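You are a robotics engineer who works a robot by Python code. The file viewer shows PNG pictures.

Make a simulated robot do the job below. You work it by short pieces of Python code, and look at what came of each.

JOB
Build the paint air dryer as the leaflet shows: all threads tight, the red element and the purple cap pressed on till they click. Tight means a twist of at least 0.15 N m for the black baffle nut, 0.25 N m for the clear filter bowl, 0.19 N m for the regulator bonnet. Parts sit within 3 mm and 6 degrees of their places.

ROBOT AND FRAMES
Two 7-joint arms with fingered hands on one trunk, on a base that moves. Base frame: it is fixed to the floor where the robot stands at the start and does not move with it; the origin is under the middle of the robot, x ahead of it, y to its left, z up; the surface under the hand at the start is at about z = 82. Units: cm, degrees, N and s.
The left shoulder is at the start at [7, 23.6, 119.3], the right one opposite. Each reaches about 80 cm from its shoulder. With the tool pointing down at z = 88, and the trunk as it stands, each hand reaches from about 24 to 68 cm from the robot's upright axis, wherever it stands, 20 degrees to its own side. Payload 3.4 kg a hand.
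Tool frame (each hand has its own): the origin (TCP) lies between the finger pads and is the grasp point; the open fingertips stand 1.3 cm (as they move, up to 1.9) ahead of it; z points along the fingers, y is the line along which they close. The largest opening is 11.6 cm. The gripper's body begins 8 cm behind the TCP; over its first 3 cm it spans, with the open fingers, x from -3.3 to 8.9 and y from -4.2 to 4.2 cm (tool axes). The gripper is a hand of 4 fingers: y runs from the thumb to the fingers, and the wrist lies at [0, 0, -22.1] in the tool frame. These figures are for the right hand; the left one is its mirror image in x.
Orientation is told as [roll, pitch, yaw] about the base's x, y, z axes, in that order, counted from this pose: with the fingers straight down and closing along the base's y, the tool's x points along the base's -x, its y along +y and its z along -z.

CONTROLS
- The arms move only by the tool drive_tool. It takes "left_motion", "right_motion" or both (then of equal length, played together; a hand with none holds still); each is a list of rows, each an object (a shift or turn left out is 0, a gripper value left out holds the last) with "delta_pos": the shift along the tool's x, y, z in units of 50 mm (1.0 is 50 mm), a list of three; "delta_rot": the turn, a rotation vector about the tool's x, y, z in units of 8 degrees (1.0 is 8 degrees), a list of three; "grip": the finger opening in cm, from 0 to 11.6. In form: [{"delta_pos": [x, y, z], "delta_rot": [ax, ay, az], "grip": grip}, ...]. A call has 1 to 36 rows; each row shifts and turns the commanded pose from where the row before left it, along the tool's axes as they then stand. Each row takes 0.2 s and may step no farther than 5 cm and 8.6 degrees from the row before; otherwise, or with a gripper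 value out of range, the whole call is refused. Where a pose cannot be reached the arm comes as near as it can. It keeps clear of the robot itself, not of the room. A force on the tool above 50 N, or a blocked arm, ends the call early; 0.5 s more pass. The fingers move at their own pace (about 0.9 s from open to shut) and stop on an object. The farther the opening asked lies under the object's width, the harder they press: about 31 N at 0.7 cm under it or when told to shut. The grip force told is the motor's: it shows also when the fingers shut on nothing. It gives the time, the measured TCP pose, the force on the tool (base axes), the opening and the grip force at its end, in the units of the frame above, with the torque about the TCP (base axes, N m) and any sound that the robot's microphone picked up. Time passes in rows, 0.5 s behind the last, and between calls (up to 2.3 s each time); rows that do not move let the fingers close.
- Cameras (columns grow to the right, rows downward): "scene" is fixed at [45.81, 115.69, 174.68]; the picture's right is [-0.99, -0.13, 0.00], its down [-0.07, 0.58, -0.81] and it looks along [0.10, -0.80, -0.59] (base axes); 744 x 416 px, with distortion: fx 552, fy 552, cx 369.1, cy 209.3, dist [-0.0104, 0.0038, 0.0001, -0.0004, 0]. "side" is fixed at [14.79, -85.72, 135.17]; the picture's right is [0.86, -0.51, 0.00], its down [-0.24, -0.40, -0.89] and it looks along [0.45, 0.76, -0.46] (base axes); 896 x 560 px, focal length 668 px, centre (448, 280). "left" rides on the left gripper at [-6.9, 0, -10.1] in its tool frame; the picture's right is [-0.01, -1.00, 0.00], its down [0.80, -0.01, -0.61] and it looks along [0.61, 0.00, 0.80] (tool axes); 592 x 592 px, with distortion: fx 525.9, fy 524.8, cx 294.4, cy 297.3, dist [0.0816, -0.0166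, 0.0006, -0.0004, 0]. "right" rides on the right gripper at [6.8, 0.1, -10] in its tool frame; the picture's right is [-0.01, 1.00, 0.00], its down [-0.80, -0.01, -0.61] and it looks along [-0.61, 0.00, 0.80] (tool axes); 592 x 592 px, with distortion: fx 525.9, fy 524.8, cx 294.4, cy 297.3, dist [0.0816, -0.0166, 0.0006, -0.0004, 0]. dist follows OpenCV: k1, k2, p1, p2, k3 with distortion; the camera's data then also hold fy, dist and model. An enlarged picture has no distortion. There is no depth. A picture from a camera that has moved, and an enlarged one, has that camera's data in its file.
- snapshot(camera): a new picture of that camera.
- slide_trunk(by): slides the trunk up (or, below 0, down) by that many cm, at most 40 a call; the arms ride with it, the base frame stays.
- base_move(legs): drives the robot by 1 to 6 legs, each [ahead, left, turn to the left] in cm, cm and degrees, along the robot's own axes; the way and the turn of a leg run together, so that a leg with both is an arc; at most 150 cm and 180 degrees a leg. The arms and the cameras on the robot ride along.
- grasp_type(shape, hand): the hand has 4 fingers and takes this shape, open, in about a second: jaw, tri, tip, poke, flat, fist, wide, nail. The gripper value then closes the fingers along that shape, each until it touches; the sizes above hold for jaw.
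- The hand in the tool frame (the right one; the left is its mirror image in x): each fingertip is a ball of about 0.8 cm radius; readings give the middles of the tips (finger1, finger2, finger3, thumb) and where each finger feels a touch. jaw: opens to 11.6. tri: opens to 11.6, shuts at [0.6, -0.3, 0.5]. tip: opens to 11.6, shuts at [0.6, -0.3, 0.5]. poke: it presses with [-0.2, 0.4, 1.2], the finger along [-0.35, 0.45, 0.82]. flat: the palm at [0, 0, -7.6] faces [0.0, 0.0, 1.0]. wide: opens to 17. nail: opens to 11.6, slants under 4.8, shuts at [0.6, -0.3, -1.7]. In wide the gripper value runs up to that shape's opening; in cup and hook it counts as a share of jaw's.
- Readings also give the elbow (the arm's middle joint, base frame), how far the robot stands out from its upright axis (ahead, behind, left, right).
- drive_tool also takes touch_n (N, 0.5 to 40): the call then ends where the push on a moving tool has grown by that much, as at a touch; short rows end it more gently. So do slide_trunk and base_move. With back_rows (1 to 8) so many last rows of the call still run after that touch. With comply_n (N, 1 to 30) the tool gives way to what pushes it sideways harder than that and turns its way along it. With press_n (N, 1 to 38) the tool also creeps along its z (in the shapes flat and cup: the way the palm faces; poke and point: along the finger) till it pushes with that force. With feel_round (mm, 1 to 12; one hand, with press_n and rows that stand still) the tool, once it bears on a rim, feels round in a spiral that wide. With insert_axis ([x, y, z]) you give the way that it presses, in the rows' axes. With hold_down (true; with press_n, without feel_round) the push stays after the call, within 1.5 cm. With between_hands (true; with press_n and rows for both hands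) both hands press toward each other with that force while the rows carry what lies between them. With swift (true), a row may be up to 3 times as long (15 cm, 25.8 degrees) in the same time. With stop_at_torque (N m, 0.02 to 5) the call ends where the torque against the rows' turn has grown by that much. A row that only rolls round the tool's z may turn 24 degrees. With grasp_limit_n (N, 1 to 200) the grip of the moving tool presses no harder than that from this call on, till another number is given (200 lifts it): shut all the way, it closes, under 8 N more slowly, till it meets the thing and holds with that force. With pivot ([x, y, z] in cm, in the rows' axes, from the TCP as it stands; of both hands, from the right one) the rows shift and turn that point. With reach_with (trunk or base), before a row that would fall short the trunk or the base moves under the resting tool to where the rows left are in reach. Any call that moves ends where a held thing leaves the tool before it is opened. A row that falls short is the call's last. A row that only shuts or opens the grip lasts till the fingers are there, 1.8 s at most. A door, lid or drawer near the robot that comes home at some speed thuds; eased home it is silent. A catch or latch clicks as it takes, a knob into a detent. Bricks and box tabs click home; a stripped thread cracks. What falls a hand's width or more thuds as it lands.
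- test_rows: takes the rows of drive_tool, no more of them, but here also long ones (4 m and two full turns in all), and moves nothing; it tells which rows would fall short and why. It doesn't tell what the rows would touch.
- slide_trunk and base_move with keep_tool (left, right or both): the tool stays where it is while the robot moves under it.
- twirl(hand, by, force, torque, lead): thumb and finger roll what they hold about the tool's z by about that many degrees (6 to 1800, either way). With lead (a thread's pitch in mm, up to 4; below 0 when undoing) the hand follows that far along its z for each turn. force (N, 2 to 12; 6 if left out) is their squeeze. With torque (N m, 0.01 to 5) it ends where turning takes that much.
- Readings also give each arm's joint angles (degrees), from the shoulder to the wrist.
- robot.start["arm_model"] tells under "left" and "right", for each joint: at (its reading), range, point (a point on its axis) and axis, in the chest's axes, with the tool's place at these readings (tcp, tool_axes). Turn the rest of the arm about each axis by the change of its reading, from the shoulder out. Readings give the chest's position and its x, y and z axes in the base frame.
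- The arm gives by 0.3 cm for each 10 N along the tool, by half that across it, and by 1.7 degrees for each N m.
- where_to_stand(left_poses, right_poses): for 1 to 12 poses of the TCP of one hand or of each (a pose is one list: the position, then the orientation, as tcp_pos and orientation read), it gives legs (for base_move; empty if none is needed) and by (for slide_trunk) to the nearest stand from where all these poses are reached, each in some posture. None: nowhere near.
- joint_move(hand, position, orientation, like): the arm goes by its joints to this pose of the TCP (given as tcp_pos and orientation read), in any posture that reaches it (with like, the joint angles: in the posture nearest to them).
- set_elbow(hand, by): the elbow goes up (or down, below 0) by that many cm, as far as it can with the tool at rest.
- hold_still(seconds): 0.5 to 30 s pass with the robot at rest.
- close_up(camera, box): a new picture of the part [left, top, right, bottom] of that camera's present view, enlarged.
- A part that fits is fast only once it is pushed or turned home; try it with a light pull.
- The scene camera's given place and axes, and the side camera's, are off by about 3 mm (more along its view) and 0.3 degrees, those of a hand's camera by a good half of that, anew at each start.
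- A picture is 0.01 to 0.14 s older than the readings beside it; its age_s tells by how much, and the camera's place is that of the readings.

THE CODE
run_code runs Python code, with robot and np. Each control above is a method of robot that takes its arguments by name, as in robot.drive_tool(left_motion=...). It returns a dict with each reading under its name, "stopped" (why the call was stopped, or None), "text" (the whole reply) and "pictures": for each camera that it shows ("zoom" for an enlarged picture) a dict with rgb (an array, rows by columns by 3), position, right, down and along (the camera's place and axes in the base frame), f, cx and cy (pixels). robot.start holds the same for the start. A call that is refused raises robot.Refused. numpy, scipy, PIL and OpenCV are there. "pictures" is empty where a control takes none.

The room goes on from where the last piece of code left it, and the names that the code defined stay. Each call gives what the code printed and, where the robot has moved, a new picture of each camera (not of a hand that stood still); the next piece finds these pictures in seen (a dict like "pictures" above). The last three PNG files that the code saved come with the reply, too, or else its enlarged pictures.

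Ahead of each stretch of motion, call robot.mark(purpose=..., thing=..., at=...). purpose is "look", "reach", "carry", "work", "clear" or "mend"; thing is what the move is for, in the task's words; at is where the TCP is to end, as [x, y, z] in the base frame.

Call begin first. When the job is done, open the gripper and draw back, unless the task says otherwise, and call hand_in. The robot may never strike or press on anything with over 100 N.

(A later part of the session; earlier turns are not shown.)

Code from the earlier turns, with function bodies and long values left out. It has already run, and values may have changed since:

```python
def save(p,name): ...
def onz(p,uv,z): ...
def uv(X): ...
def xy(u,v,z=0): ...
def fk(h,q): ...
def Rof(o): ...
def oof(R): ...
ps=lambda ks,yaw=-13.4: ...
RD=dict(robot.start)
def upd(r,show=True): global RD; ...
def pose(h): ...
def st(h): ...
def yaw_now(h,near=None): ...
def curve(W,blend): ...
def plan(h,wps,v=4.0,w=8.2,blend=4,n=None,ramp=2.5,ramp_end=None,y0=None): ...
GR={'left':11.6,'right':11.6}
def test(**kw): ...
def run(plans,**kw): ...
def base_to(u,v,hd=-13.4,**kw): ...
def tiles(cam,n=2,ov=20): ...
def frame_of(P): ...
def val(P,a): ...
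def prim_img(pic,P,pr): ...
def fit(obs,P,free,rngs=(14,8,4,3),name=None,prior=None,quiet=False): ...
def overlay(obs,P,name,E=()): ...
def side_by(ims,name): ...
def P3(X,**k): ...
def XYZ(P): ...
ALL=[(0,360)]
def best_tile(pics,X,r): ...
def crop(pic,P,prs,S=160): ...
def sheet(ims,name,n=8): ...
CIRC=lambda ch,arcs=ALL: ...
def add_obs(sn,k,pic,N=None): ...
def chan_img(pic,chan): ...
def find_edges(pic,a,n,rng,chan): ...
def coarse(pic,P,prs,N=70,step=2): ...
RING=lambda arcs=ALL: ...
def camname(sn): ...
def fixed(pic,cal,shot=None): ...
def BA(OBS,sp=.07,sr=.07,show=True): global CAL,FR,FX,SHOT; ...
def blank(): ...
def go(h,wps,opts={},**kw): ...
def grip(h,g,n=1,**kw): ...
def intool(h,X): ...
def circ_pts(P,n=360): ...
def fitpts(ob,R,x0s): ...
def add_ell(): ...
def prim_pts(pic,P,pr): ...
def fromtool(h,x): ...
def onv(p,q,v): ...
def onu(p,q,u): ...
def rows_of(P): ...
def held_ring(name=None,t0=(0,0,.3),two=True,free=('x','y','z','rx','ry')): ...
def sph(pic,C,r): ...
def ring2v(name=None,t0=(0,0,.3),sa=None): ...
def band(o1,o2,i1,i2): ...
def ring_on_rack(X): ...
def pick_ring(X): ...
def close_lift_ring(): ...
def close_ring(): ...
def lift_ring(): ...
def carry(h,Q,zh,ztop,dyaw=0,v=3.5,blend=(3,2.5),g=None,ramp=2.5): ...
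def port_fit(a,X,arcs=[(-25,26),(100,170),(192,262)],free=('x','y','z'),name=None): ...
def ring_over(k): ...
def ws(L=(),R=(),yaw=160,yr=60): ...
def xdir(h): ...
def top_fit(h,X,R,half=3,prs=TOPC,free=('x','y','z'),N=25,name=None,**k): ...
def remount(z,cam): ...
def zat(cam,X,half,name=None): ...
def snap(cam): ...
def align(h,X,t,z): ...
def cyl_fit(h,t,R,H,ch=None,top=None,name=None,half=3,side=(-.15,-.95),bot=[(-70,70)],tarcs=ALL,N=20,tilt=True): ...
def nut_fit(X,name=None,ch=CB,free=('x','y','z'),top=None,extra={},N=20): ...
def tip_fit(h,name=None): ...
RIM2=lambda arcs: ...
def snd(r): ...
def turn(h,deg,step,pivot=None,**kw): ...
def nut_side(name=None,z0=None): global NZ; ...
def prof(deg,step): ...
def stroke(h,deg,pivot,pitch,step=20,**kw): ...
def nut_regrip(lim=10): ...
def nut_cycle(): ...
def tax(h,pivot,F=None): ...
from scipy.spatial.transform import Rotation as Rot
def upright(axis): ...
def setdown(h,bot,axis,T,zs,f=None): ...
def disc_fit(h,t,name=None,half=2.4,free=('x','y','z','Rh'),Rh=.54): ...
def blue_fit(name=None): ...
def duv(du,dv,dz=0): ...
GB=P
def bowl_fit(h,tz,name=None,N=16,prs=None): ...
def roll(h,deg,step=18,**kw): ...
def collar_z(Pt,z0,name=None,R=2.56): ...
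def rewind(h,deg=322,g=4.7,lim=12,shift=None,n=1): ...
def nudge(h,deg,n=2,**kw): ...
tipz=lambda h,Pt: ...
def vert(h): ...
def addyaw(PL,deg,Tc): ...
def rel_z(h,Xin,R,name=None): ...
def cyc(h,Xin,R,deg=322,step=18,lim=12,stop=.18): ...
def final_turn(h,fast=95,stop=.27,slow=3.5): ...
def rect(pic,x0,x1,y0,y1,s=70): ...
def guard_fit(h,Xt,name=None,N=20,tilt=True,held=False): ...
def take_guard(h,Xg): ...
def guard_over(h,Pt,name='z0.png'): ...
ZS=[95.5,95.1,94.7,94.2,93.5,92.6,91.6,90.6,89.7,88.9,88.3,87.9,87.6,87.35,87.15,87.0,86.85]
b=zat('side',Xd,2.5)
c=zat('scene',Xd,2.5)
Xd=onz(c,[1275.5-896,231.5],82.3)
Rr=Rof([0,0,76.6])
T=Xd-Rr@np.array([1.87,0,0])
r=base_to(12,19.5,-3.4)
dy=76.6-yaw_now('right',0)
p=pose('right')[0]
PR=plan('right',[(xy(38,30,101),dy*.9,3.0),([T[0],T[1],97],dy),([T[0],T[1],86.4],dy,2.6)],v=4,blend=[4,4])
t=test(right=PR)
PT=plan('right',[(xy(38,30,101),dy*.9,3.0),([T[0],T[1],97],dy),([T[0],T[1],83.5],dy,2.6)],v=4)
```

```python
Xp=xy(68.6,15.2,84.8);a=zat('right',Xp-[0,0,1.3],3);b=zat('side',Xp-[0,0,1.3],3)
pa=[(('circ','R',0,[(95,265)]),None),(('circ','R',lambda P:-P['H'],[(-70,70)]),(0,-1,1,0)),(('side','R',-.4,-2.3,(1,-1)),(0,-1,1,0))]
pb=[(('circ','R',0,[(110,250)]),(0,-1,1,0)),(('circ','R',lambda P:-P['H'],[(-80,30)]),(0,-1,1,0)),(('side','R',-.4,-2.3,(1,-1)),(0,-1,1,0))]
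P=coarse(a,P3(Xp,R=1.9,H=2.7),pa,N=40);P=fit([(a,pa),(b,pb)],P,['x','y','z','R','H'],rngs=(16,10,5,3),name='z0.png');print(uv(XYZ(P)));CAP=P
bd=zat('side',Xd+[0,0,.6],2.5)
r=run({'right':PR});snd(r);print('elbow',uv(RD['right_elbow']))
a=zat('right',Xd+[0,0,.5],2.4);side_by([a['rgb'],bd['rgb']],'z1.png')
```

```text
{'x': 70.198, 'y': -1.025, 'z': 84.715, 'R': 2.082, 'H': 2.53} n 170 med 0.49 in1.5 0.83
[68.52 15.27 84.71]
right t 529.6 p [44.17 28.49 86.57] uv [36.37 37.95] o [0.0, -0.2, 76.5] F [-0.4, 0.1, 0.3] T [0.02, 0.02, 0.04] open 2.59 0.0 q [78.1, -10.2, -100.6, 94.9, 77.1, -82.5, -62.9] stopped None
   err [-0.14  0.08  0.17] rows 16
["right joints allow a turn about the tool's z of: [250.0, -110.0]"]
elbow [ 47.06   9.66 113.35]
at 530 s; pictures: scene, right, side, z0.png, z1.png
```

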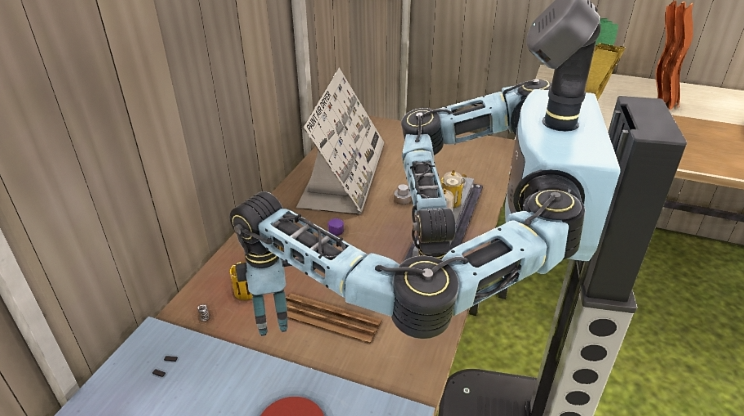

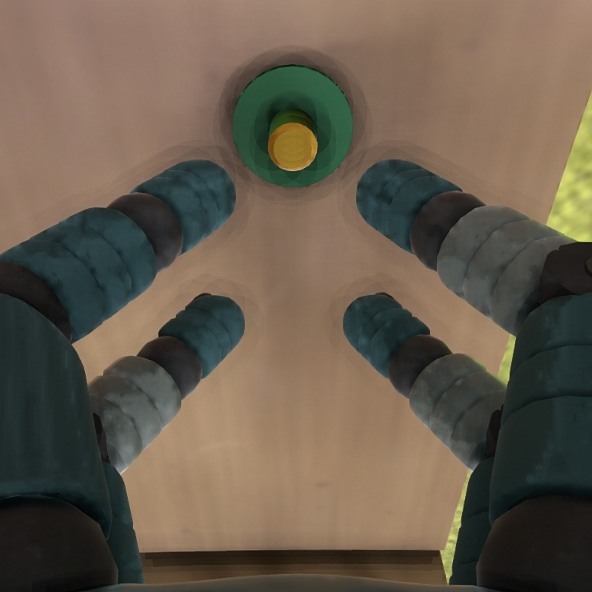

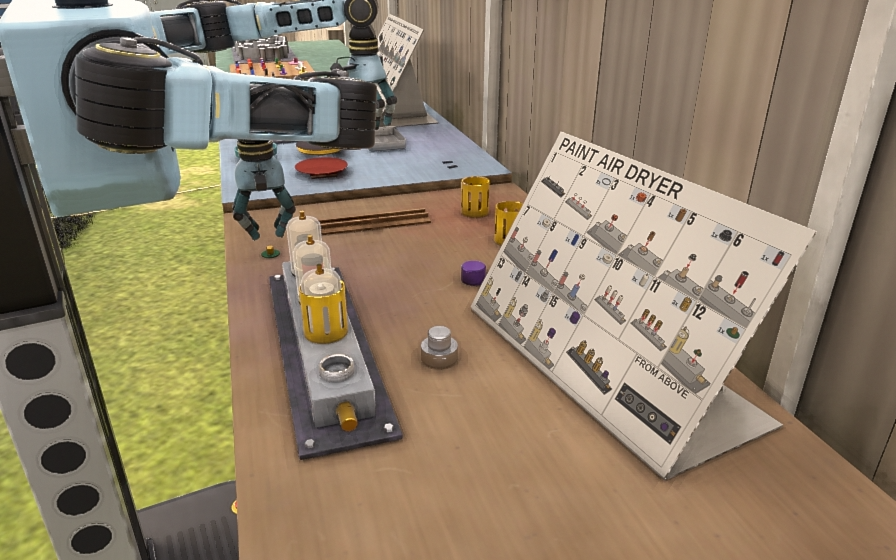

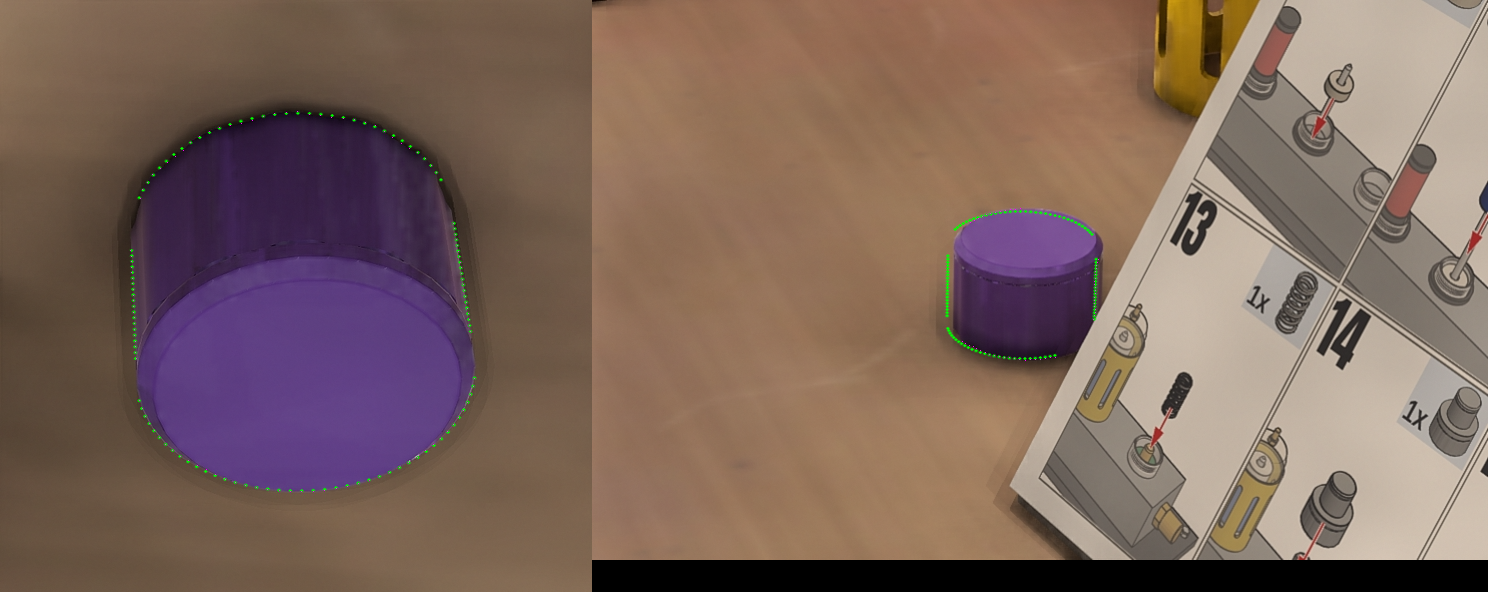

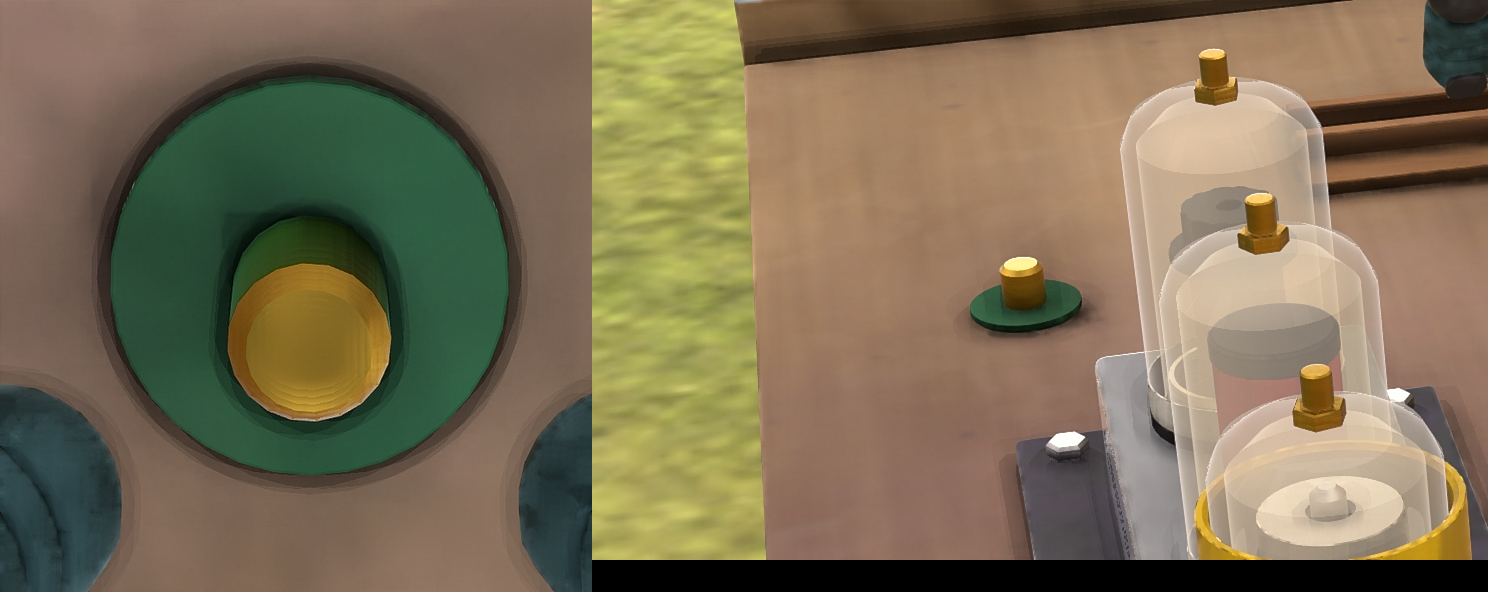

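```python
GRN=(-1,1,0,0)
pa=[(('circ','R',0,[(60,300)]),GRN),(('circ','Rb',lambda P:P['H'],ALL),(1,0,0,0))]
P=P3(np.r_[Xd[:2],82.3],R=1.66,Rb=.62,H=1.2,rx=0,ry=0);P=coarse(a,P,pa,N=24)
P=fit([(a,pa)],P,['x','y','R','Rb','H'],rngs=(12,8,4,3),name='z0.png');DIA=dict(P);Xd=XYZ(P);print(uv(Xd),intool('right',Xd))
print([uv(onv(bd,px,uv(Xd)[1])) for px in [(429,263),(433,301)]], uv(onv(bd,(434,324),uv(Xd)[1]-1.65)),uv(onv(bd,(434,332),uv(Xd)[1]-1.65)))
```

```text
{'x': 43.778, 'y': 26.692, 'z': 82.3, 'R': 1.663, 'Rb': 0.642, 'H': 1.147, 'rx': 0.0, 'ry': 0.0} n 150 med 0.24 in1.5 0.99
[36.4  36.11 82.3 ] [ 1.85 -0.04  4.26]
[array([36.56, 36.11, 83.54]), array([36.53, 36.11, 82.26])] [36.44 34.46 82.24] [36.41 34.46 81.97]
at 530 s; pictures: z0.png
```

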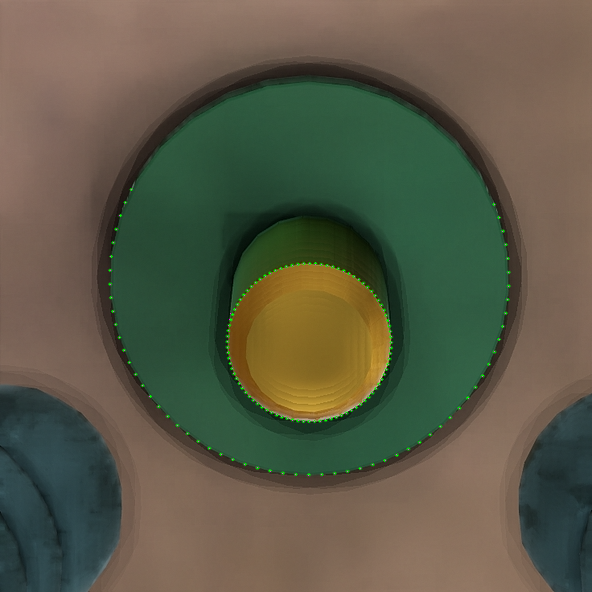

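```python
T=align('right',Xd,(1.88,0),83.68)
r=go('right',[(T,0,2.0)],v=.8,ramp=1.5,ramp_end=2.5,opts=dict(touch_n=2.5))
def dia_fit(h,X,name=None,held=False,N=14):
    a=zat(h,np.array(X)+[0,0,.5],2.4)
    pa=[(('circ','R',0,[(-35,35),(165,195)] if held else [(-45,45),(140,220)]),GRN),(('circ','Rb',lambda P:P['H'],[(-45,45),(135,225)] if held else ALL),(1,0,0,0))]
    P={**DIA,'x':X[0],'y':X[1],'z':X[2]};P=coarse(a,P,pa,N=N)
    P=fit([(a,pa)],P,['x','y']+(['rx','ry'] if held else []),rngs=(10,6,3),name=name);print('  disc',uv(XYZ(P)),'tool',intool(h,XYZ(P)));return P
P=dia_fit('right',Xd,'z0.png');t=intool('right',XYZ(P));print(RD['right_fingertips'],r.get('right_touch'))
```

```text
right t 531.5 p [44.21 28.48 83.66] uv [36.41 37.95] o [0.1, 0.0, 76.5] F [0.6, -0.3, 0.4] T [0.01, 0.01, -0.04] open 2.12 0.0 q [77.4, -11.0, -104.2, 92.5, 76.6, -79.0, -63.6] stopped None
   err [-0.01 -0.04 -0.02] rows 6
{'x': 43.646, 'y': 26.692, 'z': 82.3, 'R': 1.663, 'Rb': 0.642, 'H': 1.147, 'rx': 0.0, 'ry': 0.0} n 130 med 0.27 in1.5 0.98
  disc [36.27 36.08 82.3 ] tool [1.87 0.13 1.36]
[[1.88, 1.83, 0.47], [-1.91, 1.81, 0.48], [-1.85, -1.8, 0.38], [1.87, -1.79, 0.41]] None
at 531 s; pictures: scene, right, side, z0.png
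```

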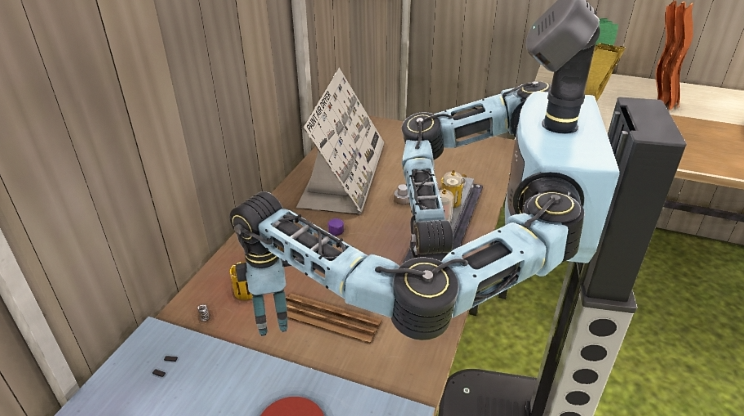

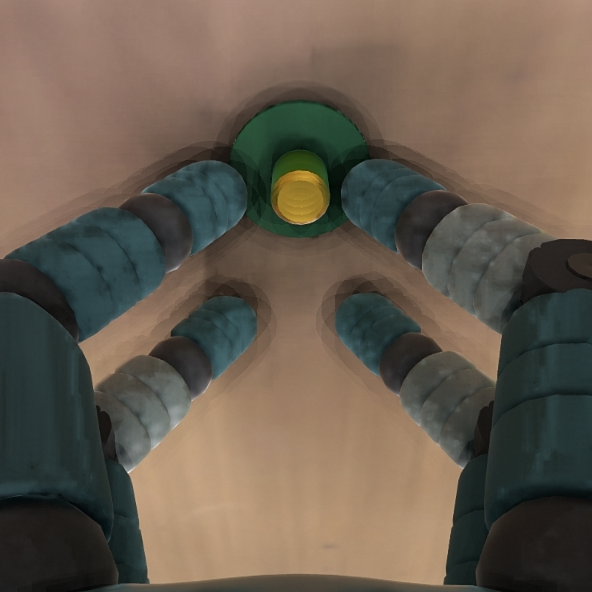

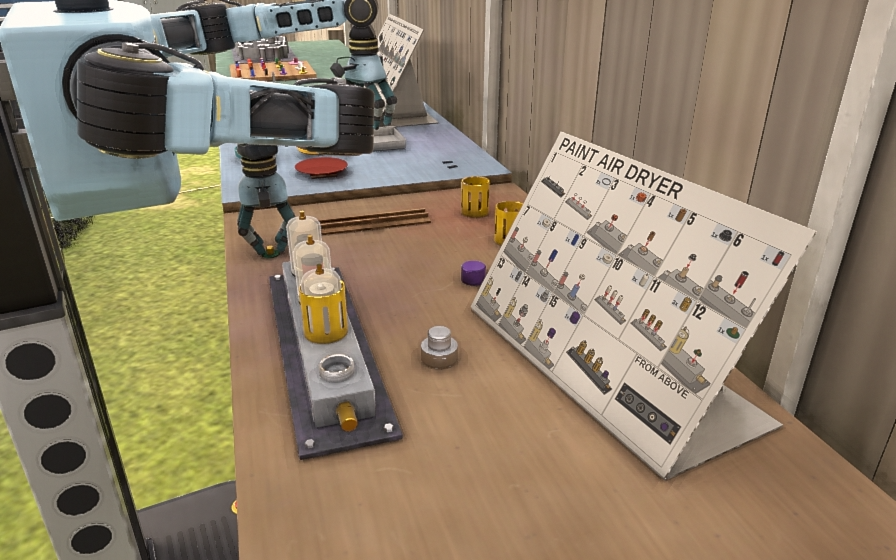

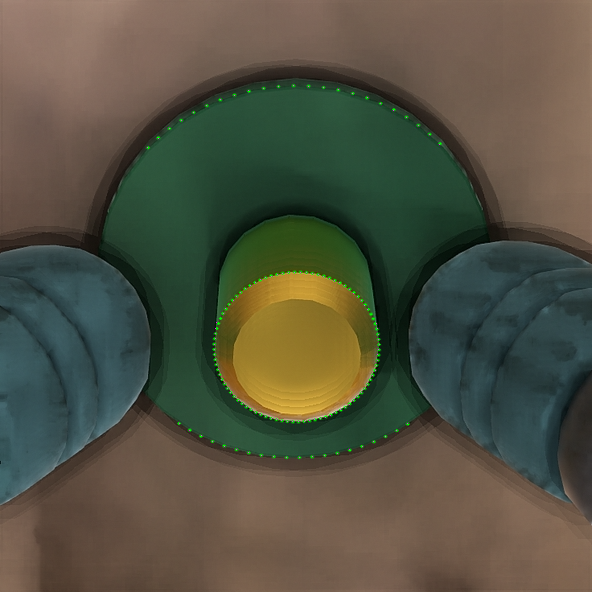

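```python
r=upd(robot.drive_tool(right_motion=[dict(delta_pos=[0,.12/5,0],grip=1.6),dict(delta_pos=[0,0,0],grip=0)]+[dict(delta_pos=[0,0,0])]*3,grasp_limit_n=5));GR['right']=0
st('right');print(RD['right_fingertips'],r.get('right_touch'))
P=dia_fit('right',XYZ(P),'z0.png',held=True);TD=intool('right',XYZ(P))
b=zat('side',Xd+[0,0,.6],2.5);save(b,'z1.png')
```

```text
right t 533.4 p [44.14 28.47 83.62] uv [36.34 37.92] o [0.0, 0.0, 76.5] F [0.6, 0.6, 0.6] T [-0.04, -0.04, 0.02] open 0.88 4.9 q [77.3, -11.1, -104.3, 92.6, 76.5, -79.0, -63.3] stopped None
[[1.9, 1.23, 0.27], [-2.0, 0.53, 0.45], [-1.88, -0.79, 0.36], [1.91, -1.26, 0.46]] [[1.74, 0.68, 0.48], None, None, [1.91, -0.86, 0.41]]
{'x': 43.783, 'y': 26.71, 'z': 82.3, 'R': 1.663, 'Rb': 0.642, 'H': 1.147, 'rx': -0.007, 'ry': 0.173} n 72 med 0.19 in1.5 1.0
  disc [36.4  36.13 82.3 ] tool [ 1.8  -0.06  1.32]
at 533 s; pictures: scene, right, side, z0.png, z1.png
```

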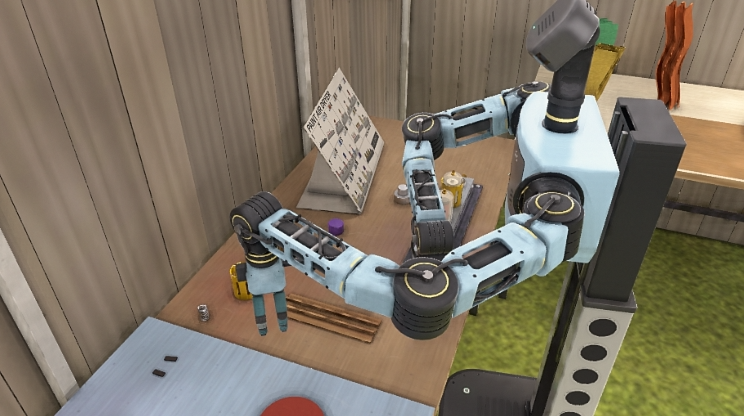

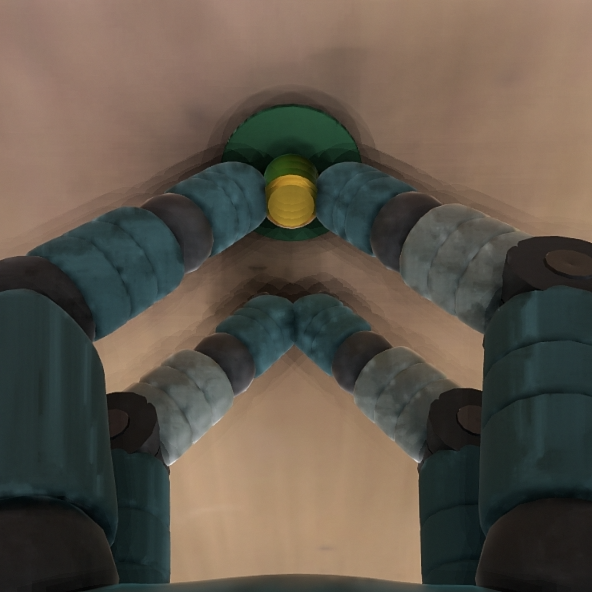

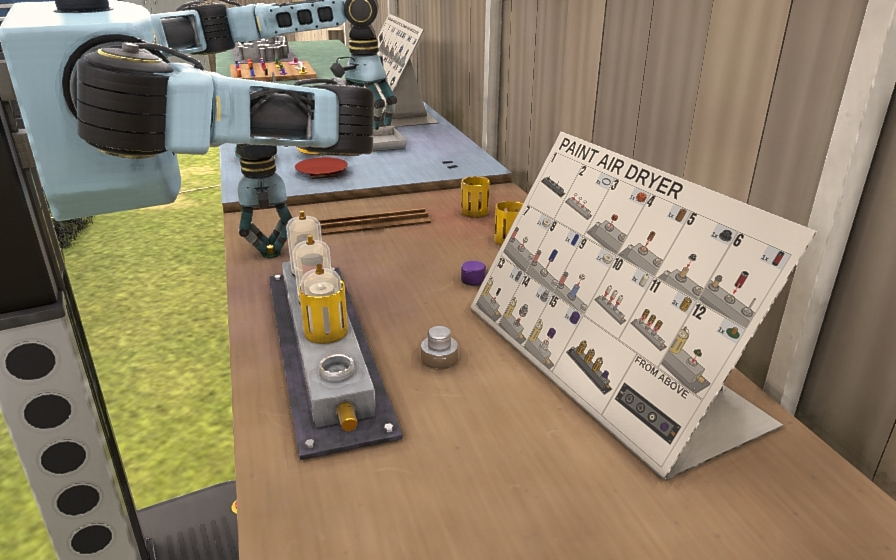

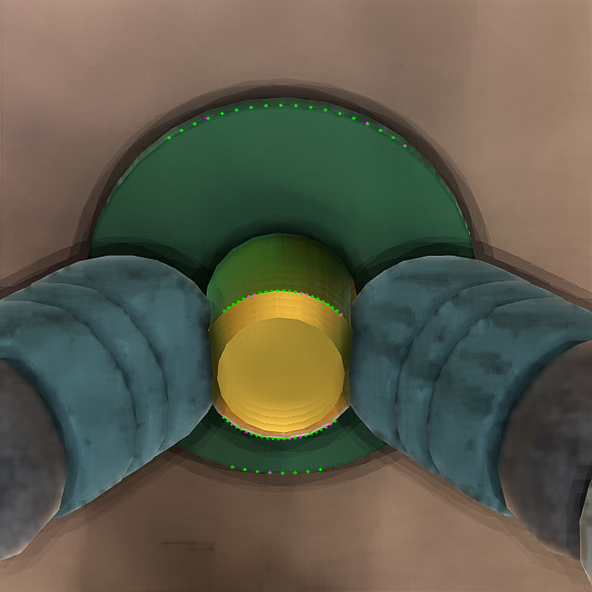

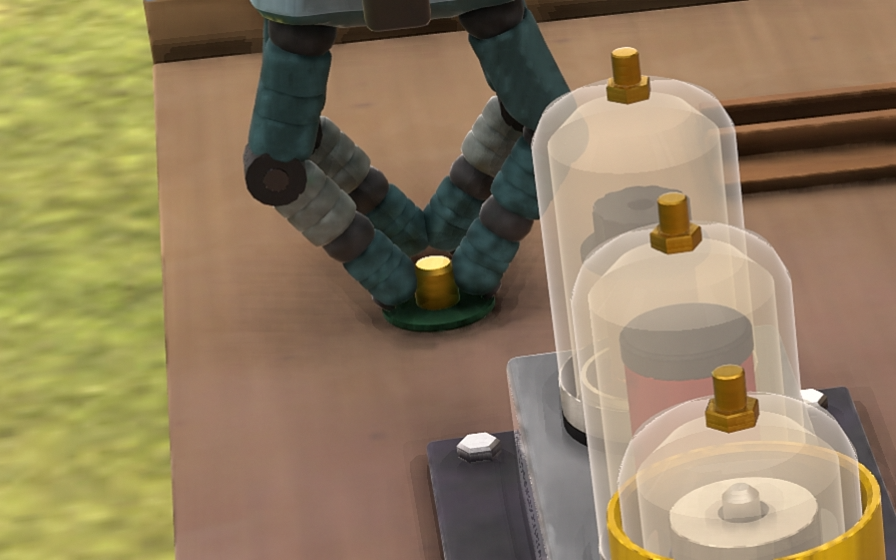

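```python
def after_base(Xw,u,v,hd):
    """where a point must be now so that it rides to Xw"""
    x,y,a=RD['robot x, y, heading'];B=xy(u,v)[:2];d=Rot.from_euler('z',a-hd,degrees=True).apply(np.r_[np.array(Xw[:2])-B,0])
    return np.r_[d[:2]+[x,y],Xw[2]]
S2=(16.7,22.1,-38.4)
K=after_base(xy(45,-19,100.5),*S2);print(uv(K))
robot.mark(purpose='carry',thing='green diaphragm',at=[float(x) for x in xy(45,-19,100.5)])
p=pose('right')[0]
PR=plan('right',[([p[0],p[1],100],0),(xy(46,24,101),12),(K,30)],v=3.6,blend=[5,6],ramp=4)
t=test(right=PR);print(t);assert t.startswith('every')
r=run({'right':PR});snd(r);print(r.get('right_touch'))
P=dia_fit('right',fromtool('right',TD),'z0.png',held=True)
assert r.get('right_touch')
robot.mark(purpose='reach',thing='yellow guard',at=[GB['x'],GB['y'],88.7])
r=base_to(*S2);st('right');st('left');snd(r)
P=dia_fit('right',fromtool('right',TD),'z1.png',held=True)
```

```text
[ 58.63   2.39 100.5 ]
every row is in reach
right fingertips at the last pose, as now bent (base frame): [[57.1, -13.5, 100.2], [56.7, -9.6, 100.0], [57.8, -9.3, 100.1], [59.5, -12.8, 100.1]]
right t 537.9 p [ 57.75 -11.38 100.5 ] uv [58.82  2.31] o [0.1, -0.1, 106.4] F [0.9, -0.1, 0.7] T [-0.02, 0.02, 0.01] open 0.78 4.9 q [85.2, 63.5, -77.7, 115.0, 91.5, -98.2, -148.4] stopped None
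   err [ 0.16 -0.12  0.  ] rows 20
["right joints allow a turn about the tool's z of: [320.0, -20.0]"]
[[1.81, 0.61, 0.35], None, None, [1.92, -0.72, 0.41]]
{'x': 58.307, 'y': -13.093, 'z': 99.177, 'R': 1.663, 'Rb': 0.642, 'H': 1.147, 'rx': -0.575, 'ry': 0.815} n 56 med 0.19 in1.5 0.93
  disc [59.75  0.78 99.18] tool [ 1.8  -0.05  1.32]
base [21.17, 17.37, -38.8] [16.57 21.8 ] None
right t 540.1 p [ 39.22 -29.06 100.6 ] uv [ 44.89 -19.18] o [0.1, 0.0, 70.9] F [-0.5, 0.1, -0.1] T [-0.02, 0.0, 0.0] open 0.78 5.3 q [85.2, 63.5, -77.7, 115.0, 91.5, -98.2, -148.4] stopped None
left t 540.1 p [85.4   8.72 99.08] uv [81.05 28.27] o [0.2, 0.3, 165.8] F [0.4, -0.6, -0.2] T [0.0, 0.04, 0.01] open 6.0 0.0 q [85.5, 51.7, -79.0, 77.0, 85.4, -96.2, -40.7] stopped None
[]
{'x': 38.678, 'y': -30.79, 'z': 99.28, 'R': 1.663, 'Rb': 0.642, 'H': 1.147, 'rx': -0.01, 'ry': 0.929} n 51 med 0.22 in1.5 0.94
  disc [ 44.76 -20.99  99.28] tool [ 1.81 -0.06  1.32]
at 540 s; pictures: scene, right, left, side, z0.png, z1.png
```

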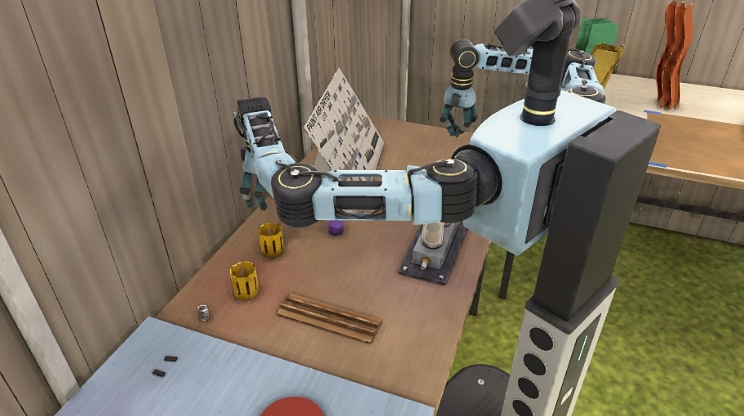

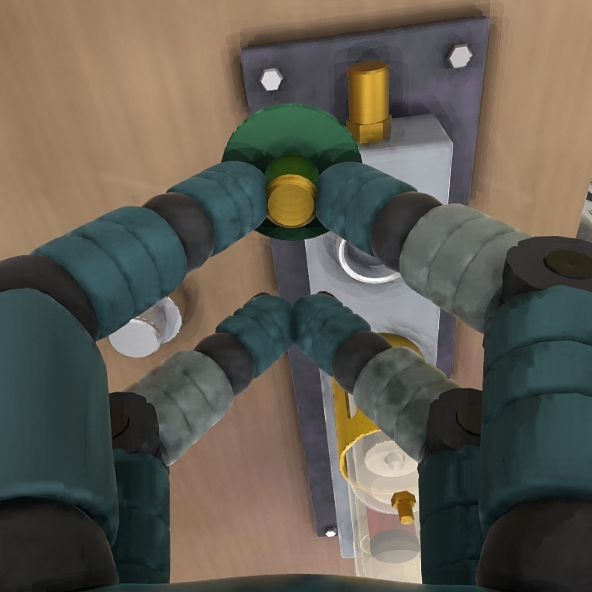

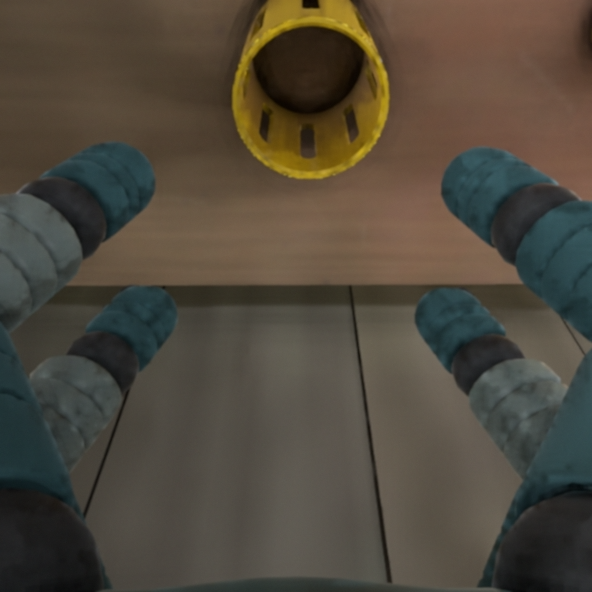

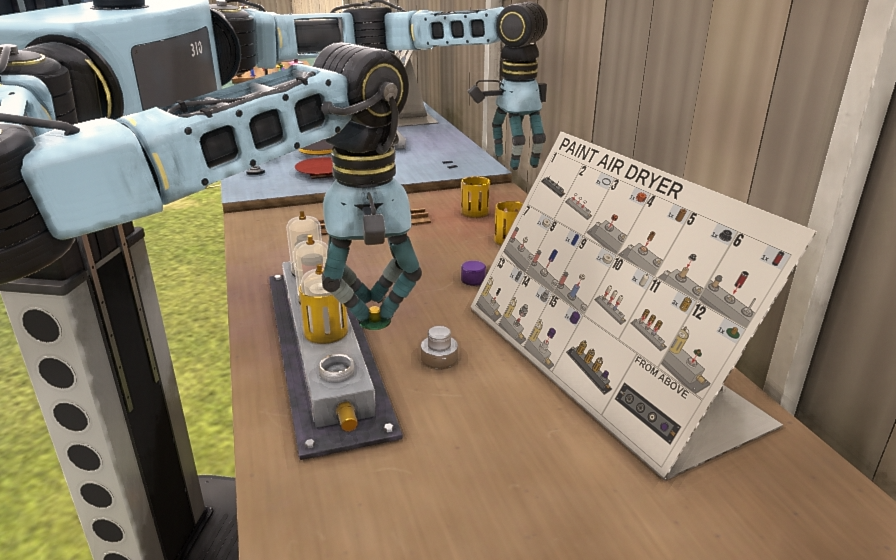

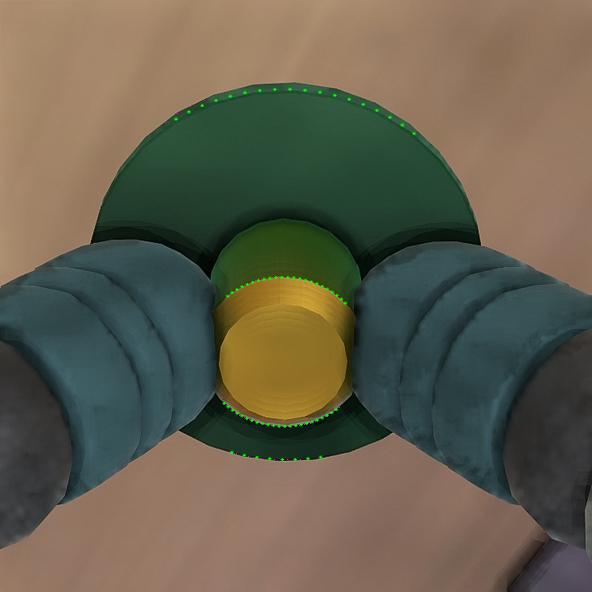

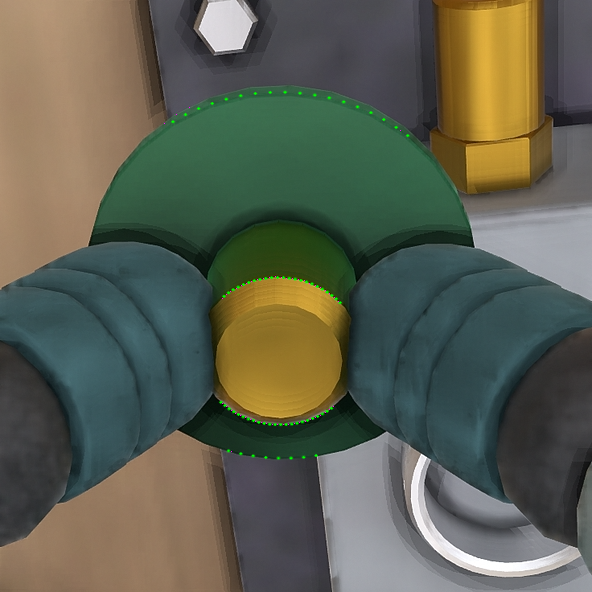

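```python
Xg=XYZ(GB)
P,bot,ax,ph=guard_fit('left',Xg,'z0.png',N=40,tilt=False);Xg=XYZ(P);assert abs(Xg[2]-89.05)<.4
P,bot,ax,ph=take_guard('left',np.r_[Xg[:2],89.05]);TG=intool('left',XYZ(P));print(TG,ph)
```

```text
{'x': 85.149, 'y': 9.281, 'z': 89.138, 'R': 2.867, 'Ri': 2.66, 'H': 7.0, 'rx': 0.0, 'ry': 0.0} n 86 med 0.67 in1.5 0.86
  top [80.68 28.76 89.14] bot [80.68 28.76 82.14] tool [-0.43 -0.52  9.94] [-0.47 -0.54 16.94] slot phase -0.4
left t 542.5 p [85.25  9.33 88.54] uv [80.77 28.83] o [0.0, -0.1, 165.7] F [-0.7, -1.2, -0.1] T [0.0, 0.0, -0.01] open 5.81 0.1 q [74.3, 51.3, -80.9, 75.6, 81.2, -84.3, -41.5] stopped None
   err [ 0.1   0.05 -0.06] rows 9
{'x': 85.118, 'y': 9.47, 'z': 89.112, 'R': 2.867, 'Ri': 2.66, 'H': 7.0, 'rx': 0.0, 'ry': 0.0} n 101 med 0.37 in1.5 0.92
  top [80.61 28.94 89.11] bot [80.61 28.94 82.11] tool [-0.16 -0.1  -0.57] [-0.15 -0.1   6.43] slot phase -0.3
left t 544.1 p [85.08  9.43 88.51] uv [80.58 28.89] o [0.0, -0.1, 165.7] F [0.0, 0.8, -0.2] T [0.0, -0.02, 0.03] open 4.29 8.5 q [74.2, 51.8, -80.9, 76.4, 81.2, -84.3, -41.2] stopped None
[[-1.83, 2.76, 0.42], [1.93, 3.04, 0.45], [1.95, -3.09, 0.38], [-1.87, -2.75, 0.36]] [[-1.47, 2.39, 0.43], [1.64, 2.55, 0.37], [1.58, -2.67, 0.37], [-1.47, -2.35, 0.41]]
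{'x': 85.154, 'y': 9.413, 'z': 89.045, 'R': 2.867, 'Ri': 2.66, 'H': 7.0, 'rx': 0.288, 'ry': 0.8} n 98 med 0.44 in1.5 0.91
  top [80.65 28.89 89.04] bot [80.55 28.9  82.05] tool [ 0.08 -0.   -0.54] [-0.02 -0.01  6.46] slot phase -1.1
[ 0.08 -0.   -0.54] -1.056636435016789
at 544 s; pictures: scene, left, side, z0.png, z1.png
```

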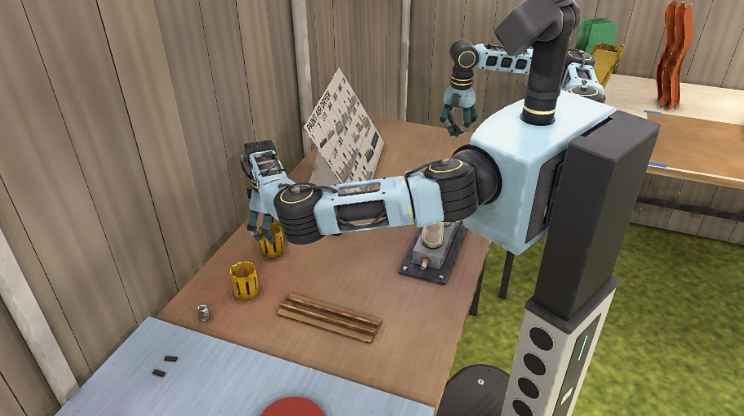

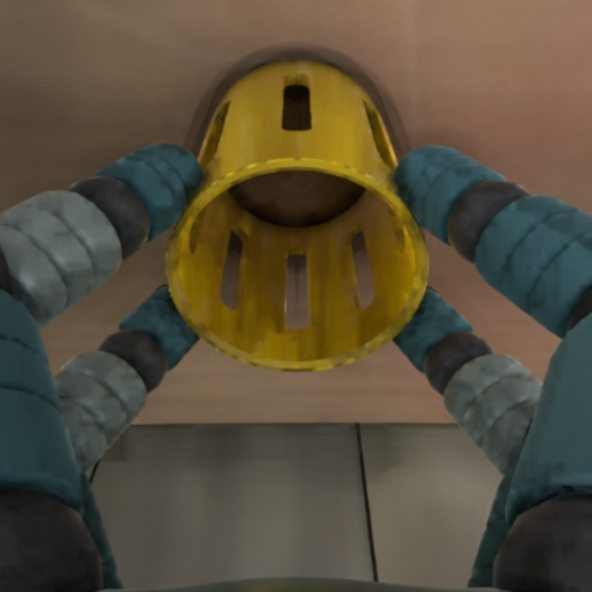

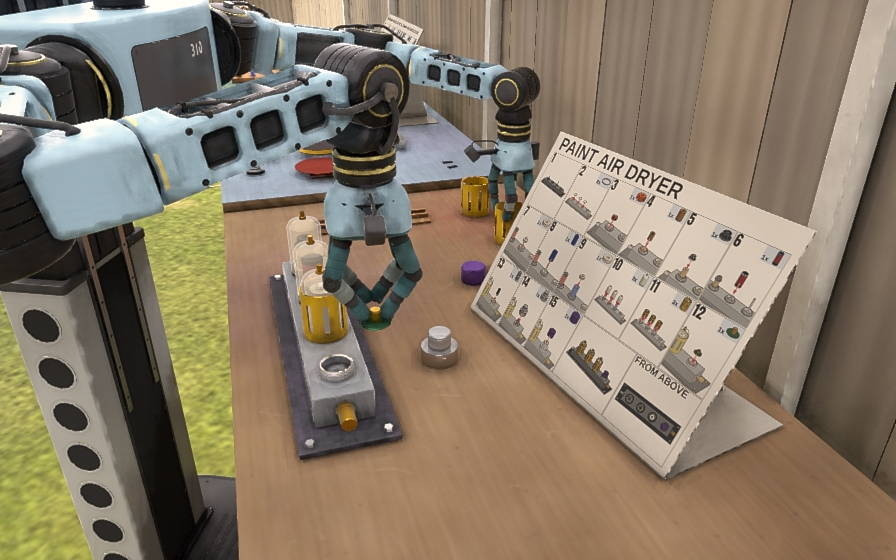

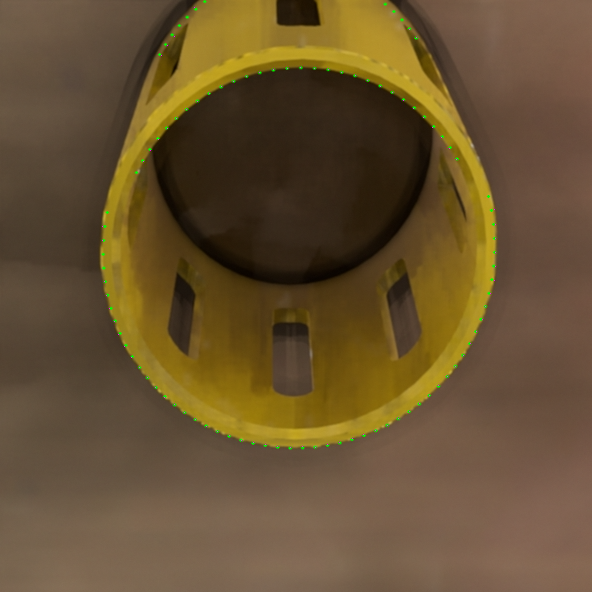

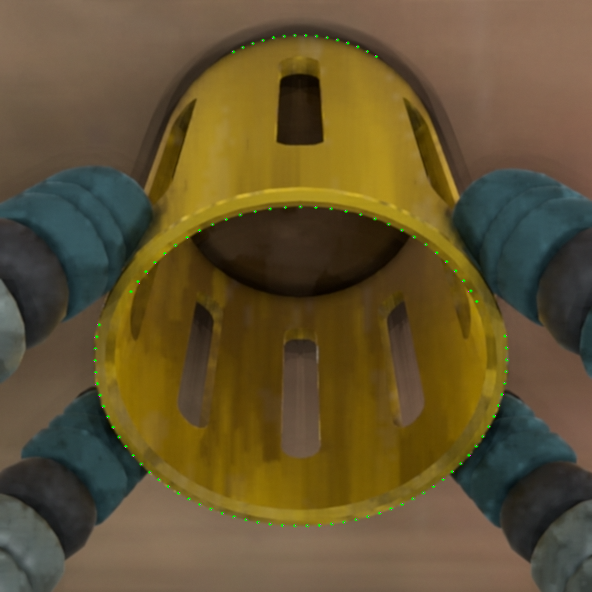

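```python
def put_guard(h,Pt,ph):
    T=np.r_[Pt[:2],95.9+7+TG[2]]
    robot.mark(purpose='carry',thing='yellow guard',at=[T[0],T[1],float(87.05+7+TG[2])])
    r=carry(h,T,T[2],T[2]+2.6,dyaw=-ph,v=4.0,blend=(8,1.8),ramp=3);snd(r)
    bot,ax,Cc,ph=guard_over(h,Pt)
    assert np.linalg.norm((bot-Cc)[:2])<.5 and np.linalg.norm((Cc-Pt)[:2])<.4
    r=run({h:setdown(h,bot,ax,Cc,ZS)},touch_n=4);snd(r);print('bottom',uv(fromtool(h,TG+[0,0,7])));return r
r=put_guard('left',xy(41.38,7.47,88.3),ph)
```

```text
left t 549.1 p [ 41.91  -2.48 102.22] uv [41.34  7.3 ] o [-0.2, 0.1, 166.7] F [-0.6, 0.0, -0.4] T [-0.02, -0.02, -0.02] open 4.24 8.3 q [91.0, 12.6, -80.9, 119.7, 95.4, -97.7, 43.2] stopped None
   err [-0.07 -0.16 -0.14] rows 19
["left joints allow a turn about the tool's z of: [210.0, -130.0]"]
{'x': 42.01, 'y': -2.517, 'z': 102.753, 'R': 2.867, 'Ri': 2.66, 'H': 7.0, 'rx': 0.33, 'ry': 0.436} n 96 med 0.41 in1.5 0.89
  top [ 41.45   7.29 102.75] bot [41.39  7.31 95.75] tool [ 0.11  0.01 -0.53] [0.03 0.01 6.47] slot phase 1.0
{'x': 41.963, 'y': -2.44, 'z': 87.41, 'R': 2.56} n 28 med 0.14 in1.5 1.0
  collar [41.39  7.35 87.41]
left t 554.4 p [41.81 -2.33 93.56] uv [41.21  7.42] o [0.1, 0.7, 166.8] F [-0.7, 1.0, 0.8] T [0.02, 0.0, -0.01] open 4.19 9.6 q [85.1, 13.4, -92.7, 120.7, 83.3, -89.6, 43.2] stopped stopped in row 17 (left hand): the force on the tool changed by as much as was asked; the commanded pose now lies on the row's line, as far along as the tool got
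   err [-0.06  0.08  0.24] rows 17
["left joints allow a turn about the tool's z of: [210.0, -130.0]", "stopped in row 17 (left hand): the force on the tool changed by as much as was asked; the commanded pose now lies on the row's line, as far along as the tool got"]
bottom [41.37  7.41 87.1 ]
at 554 s; pictures: scene, left, side, z0.png, z1.png
```

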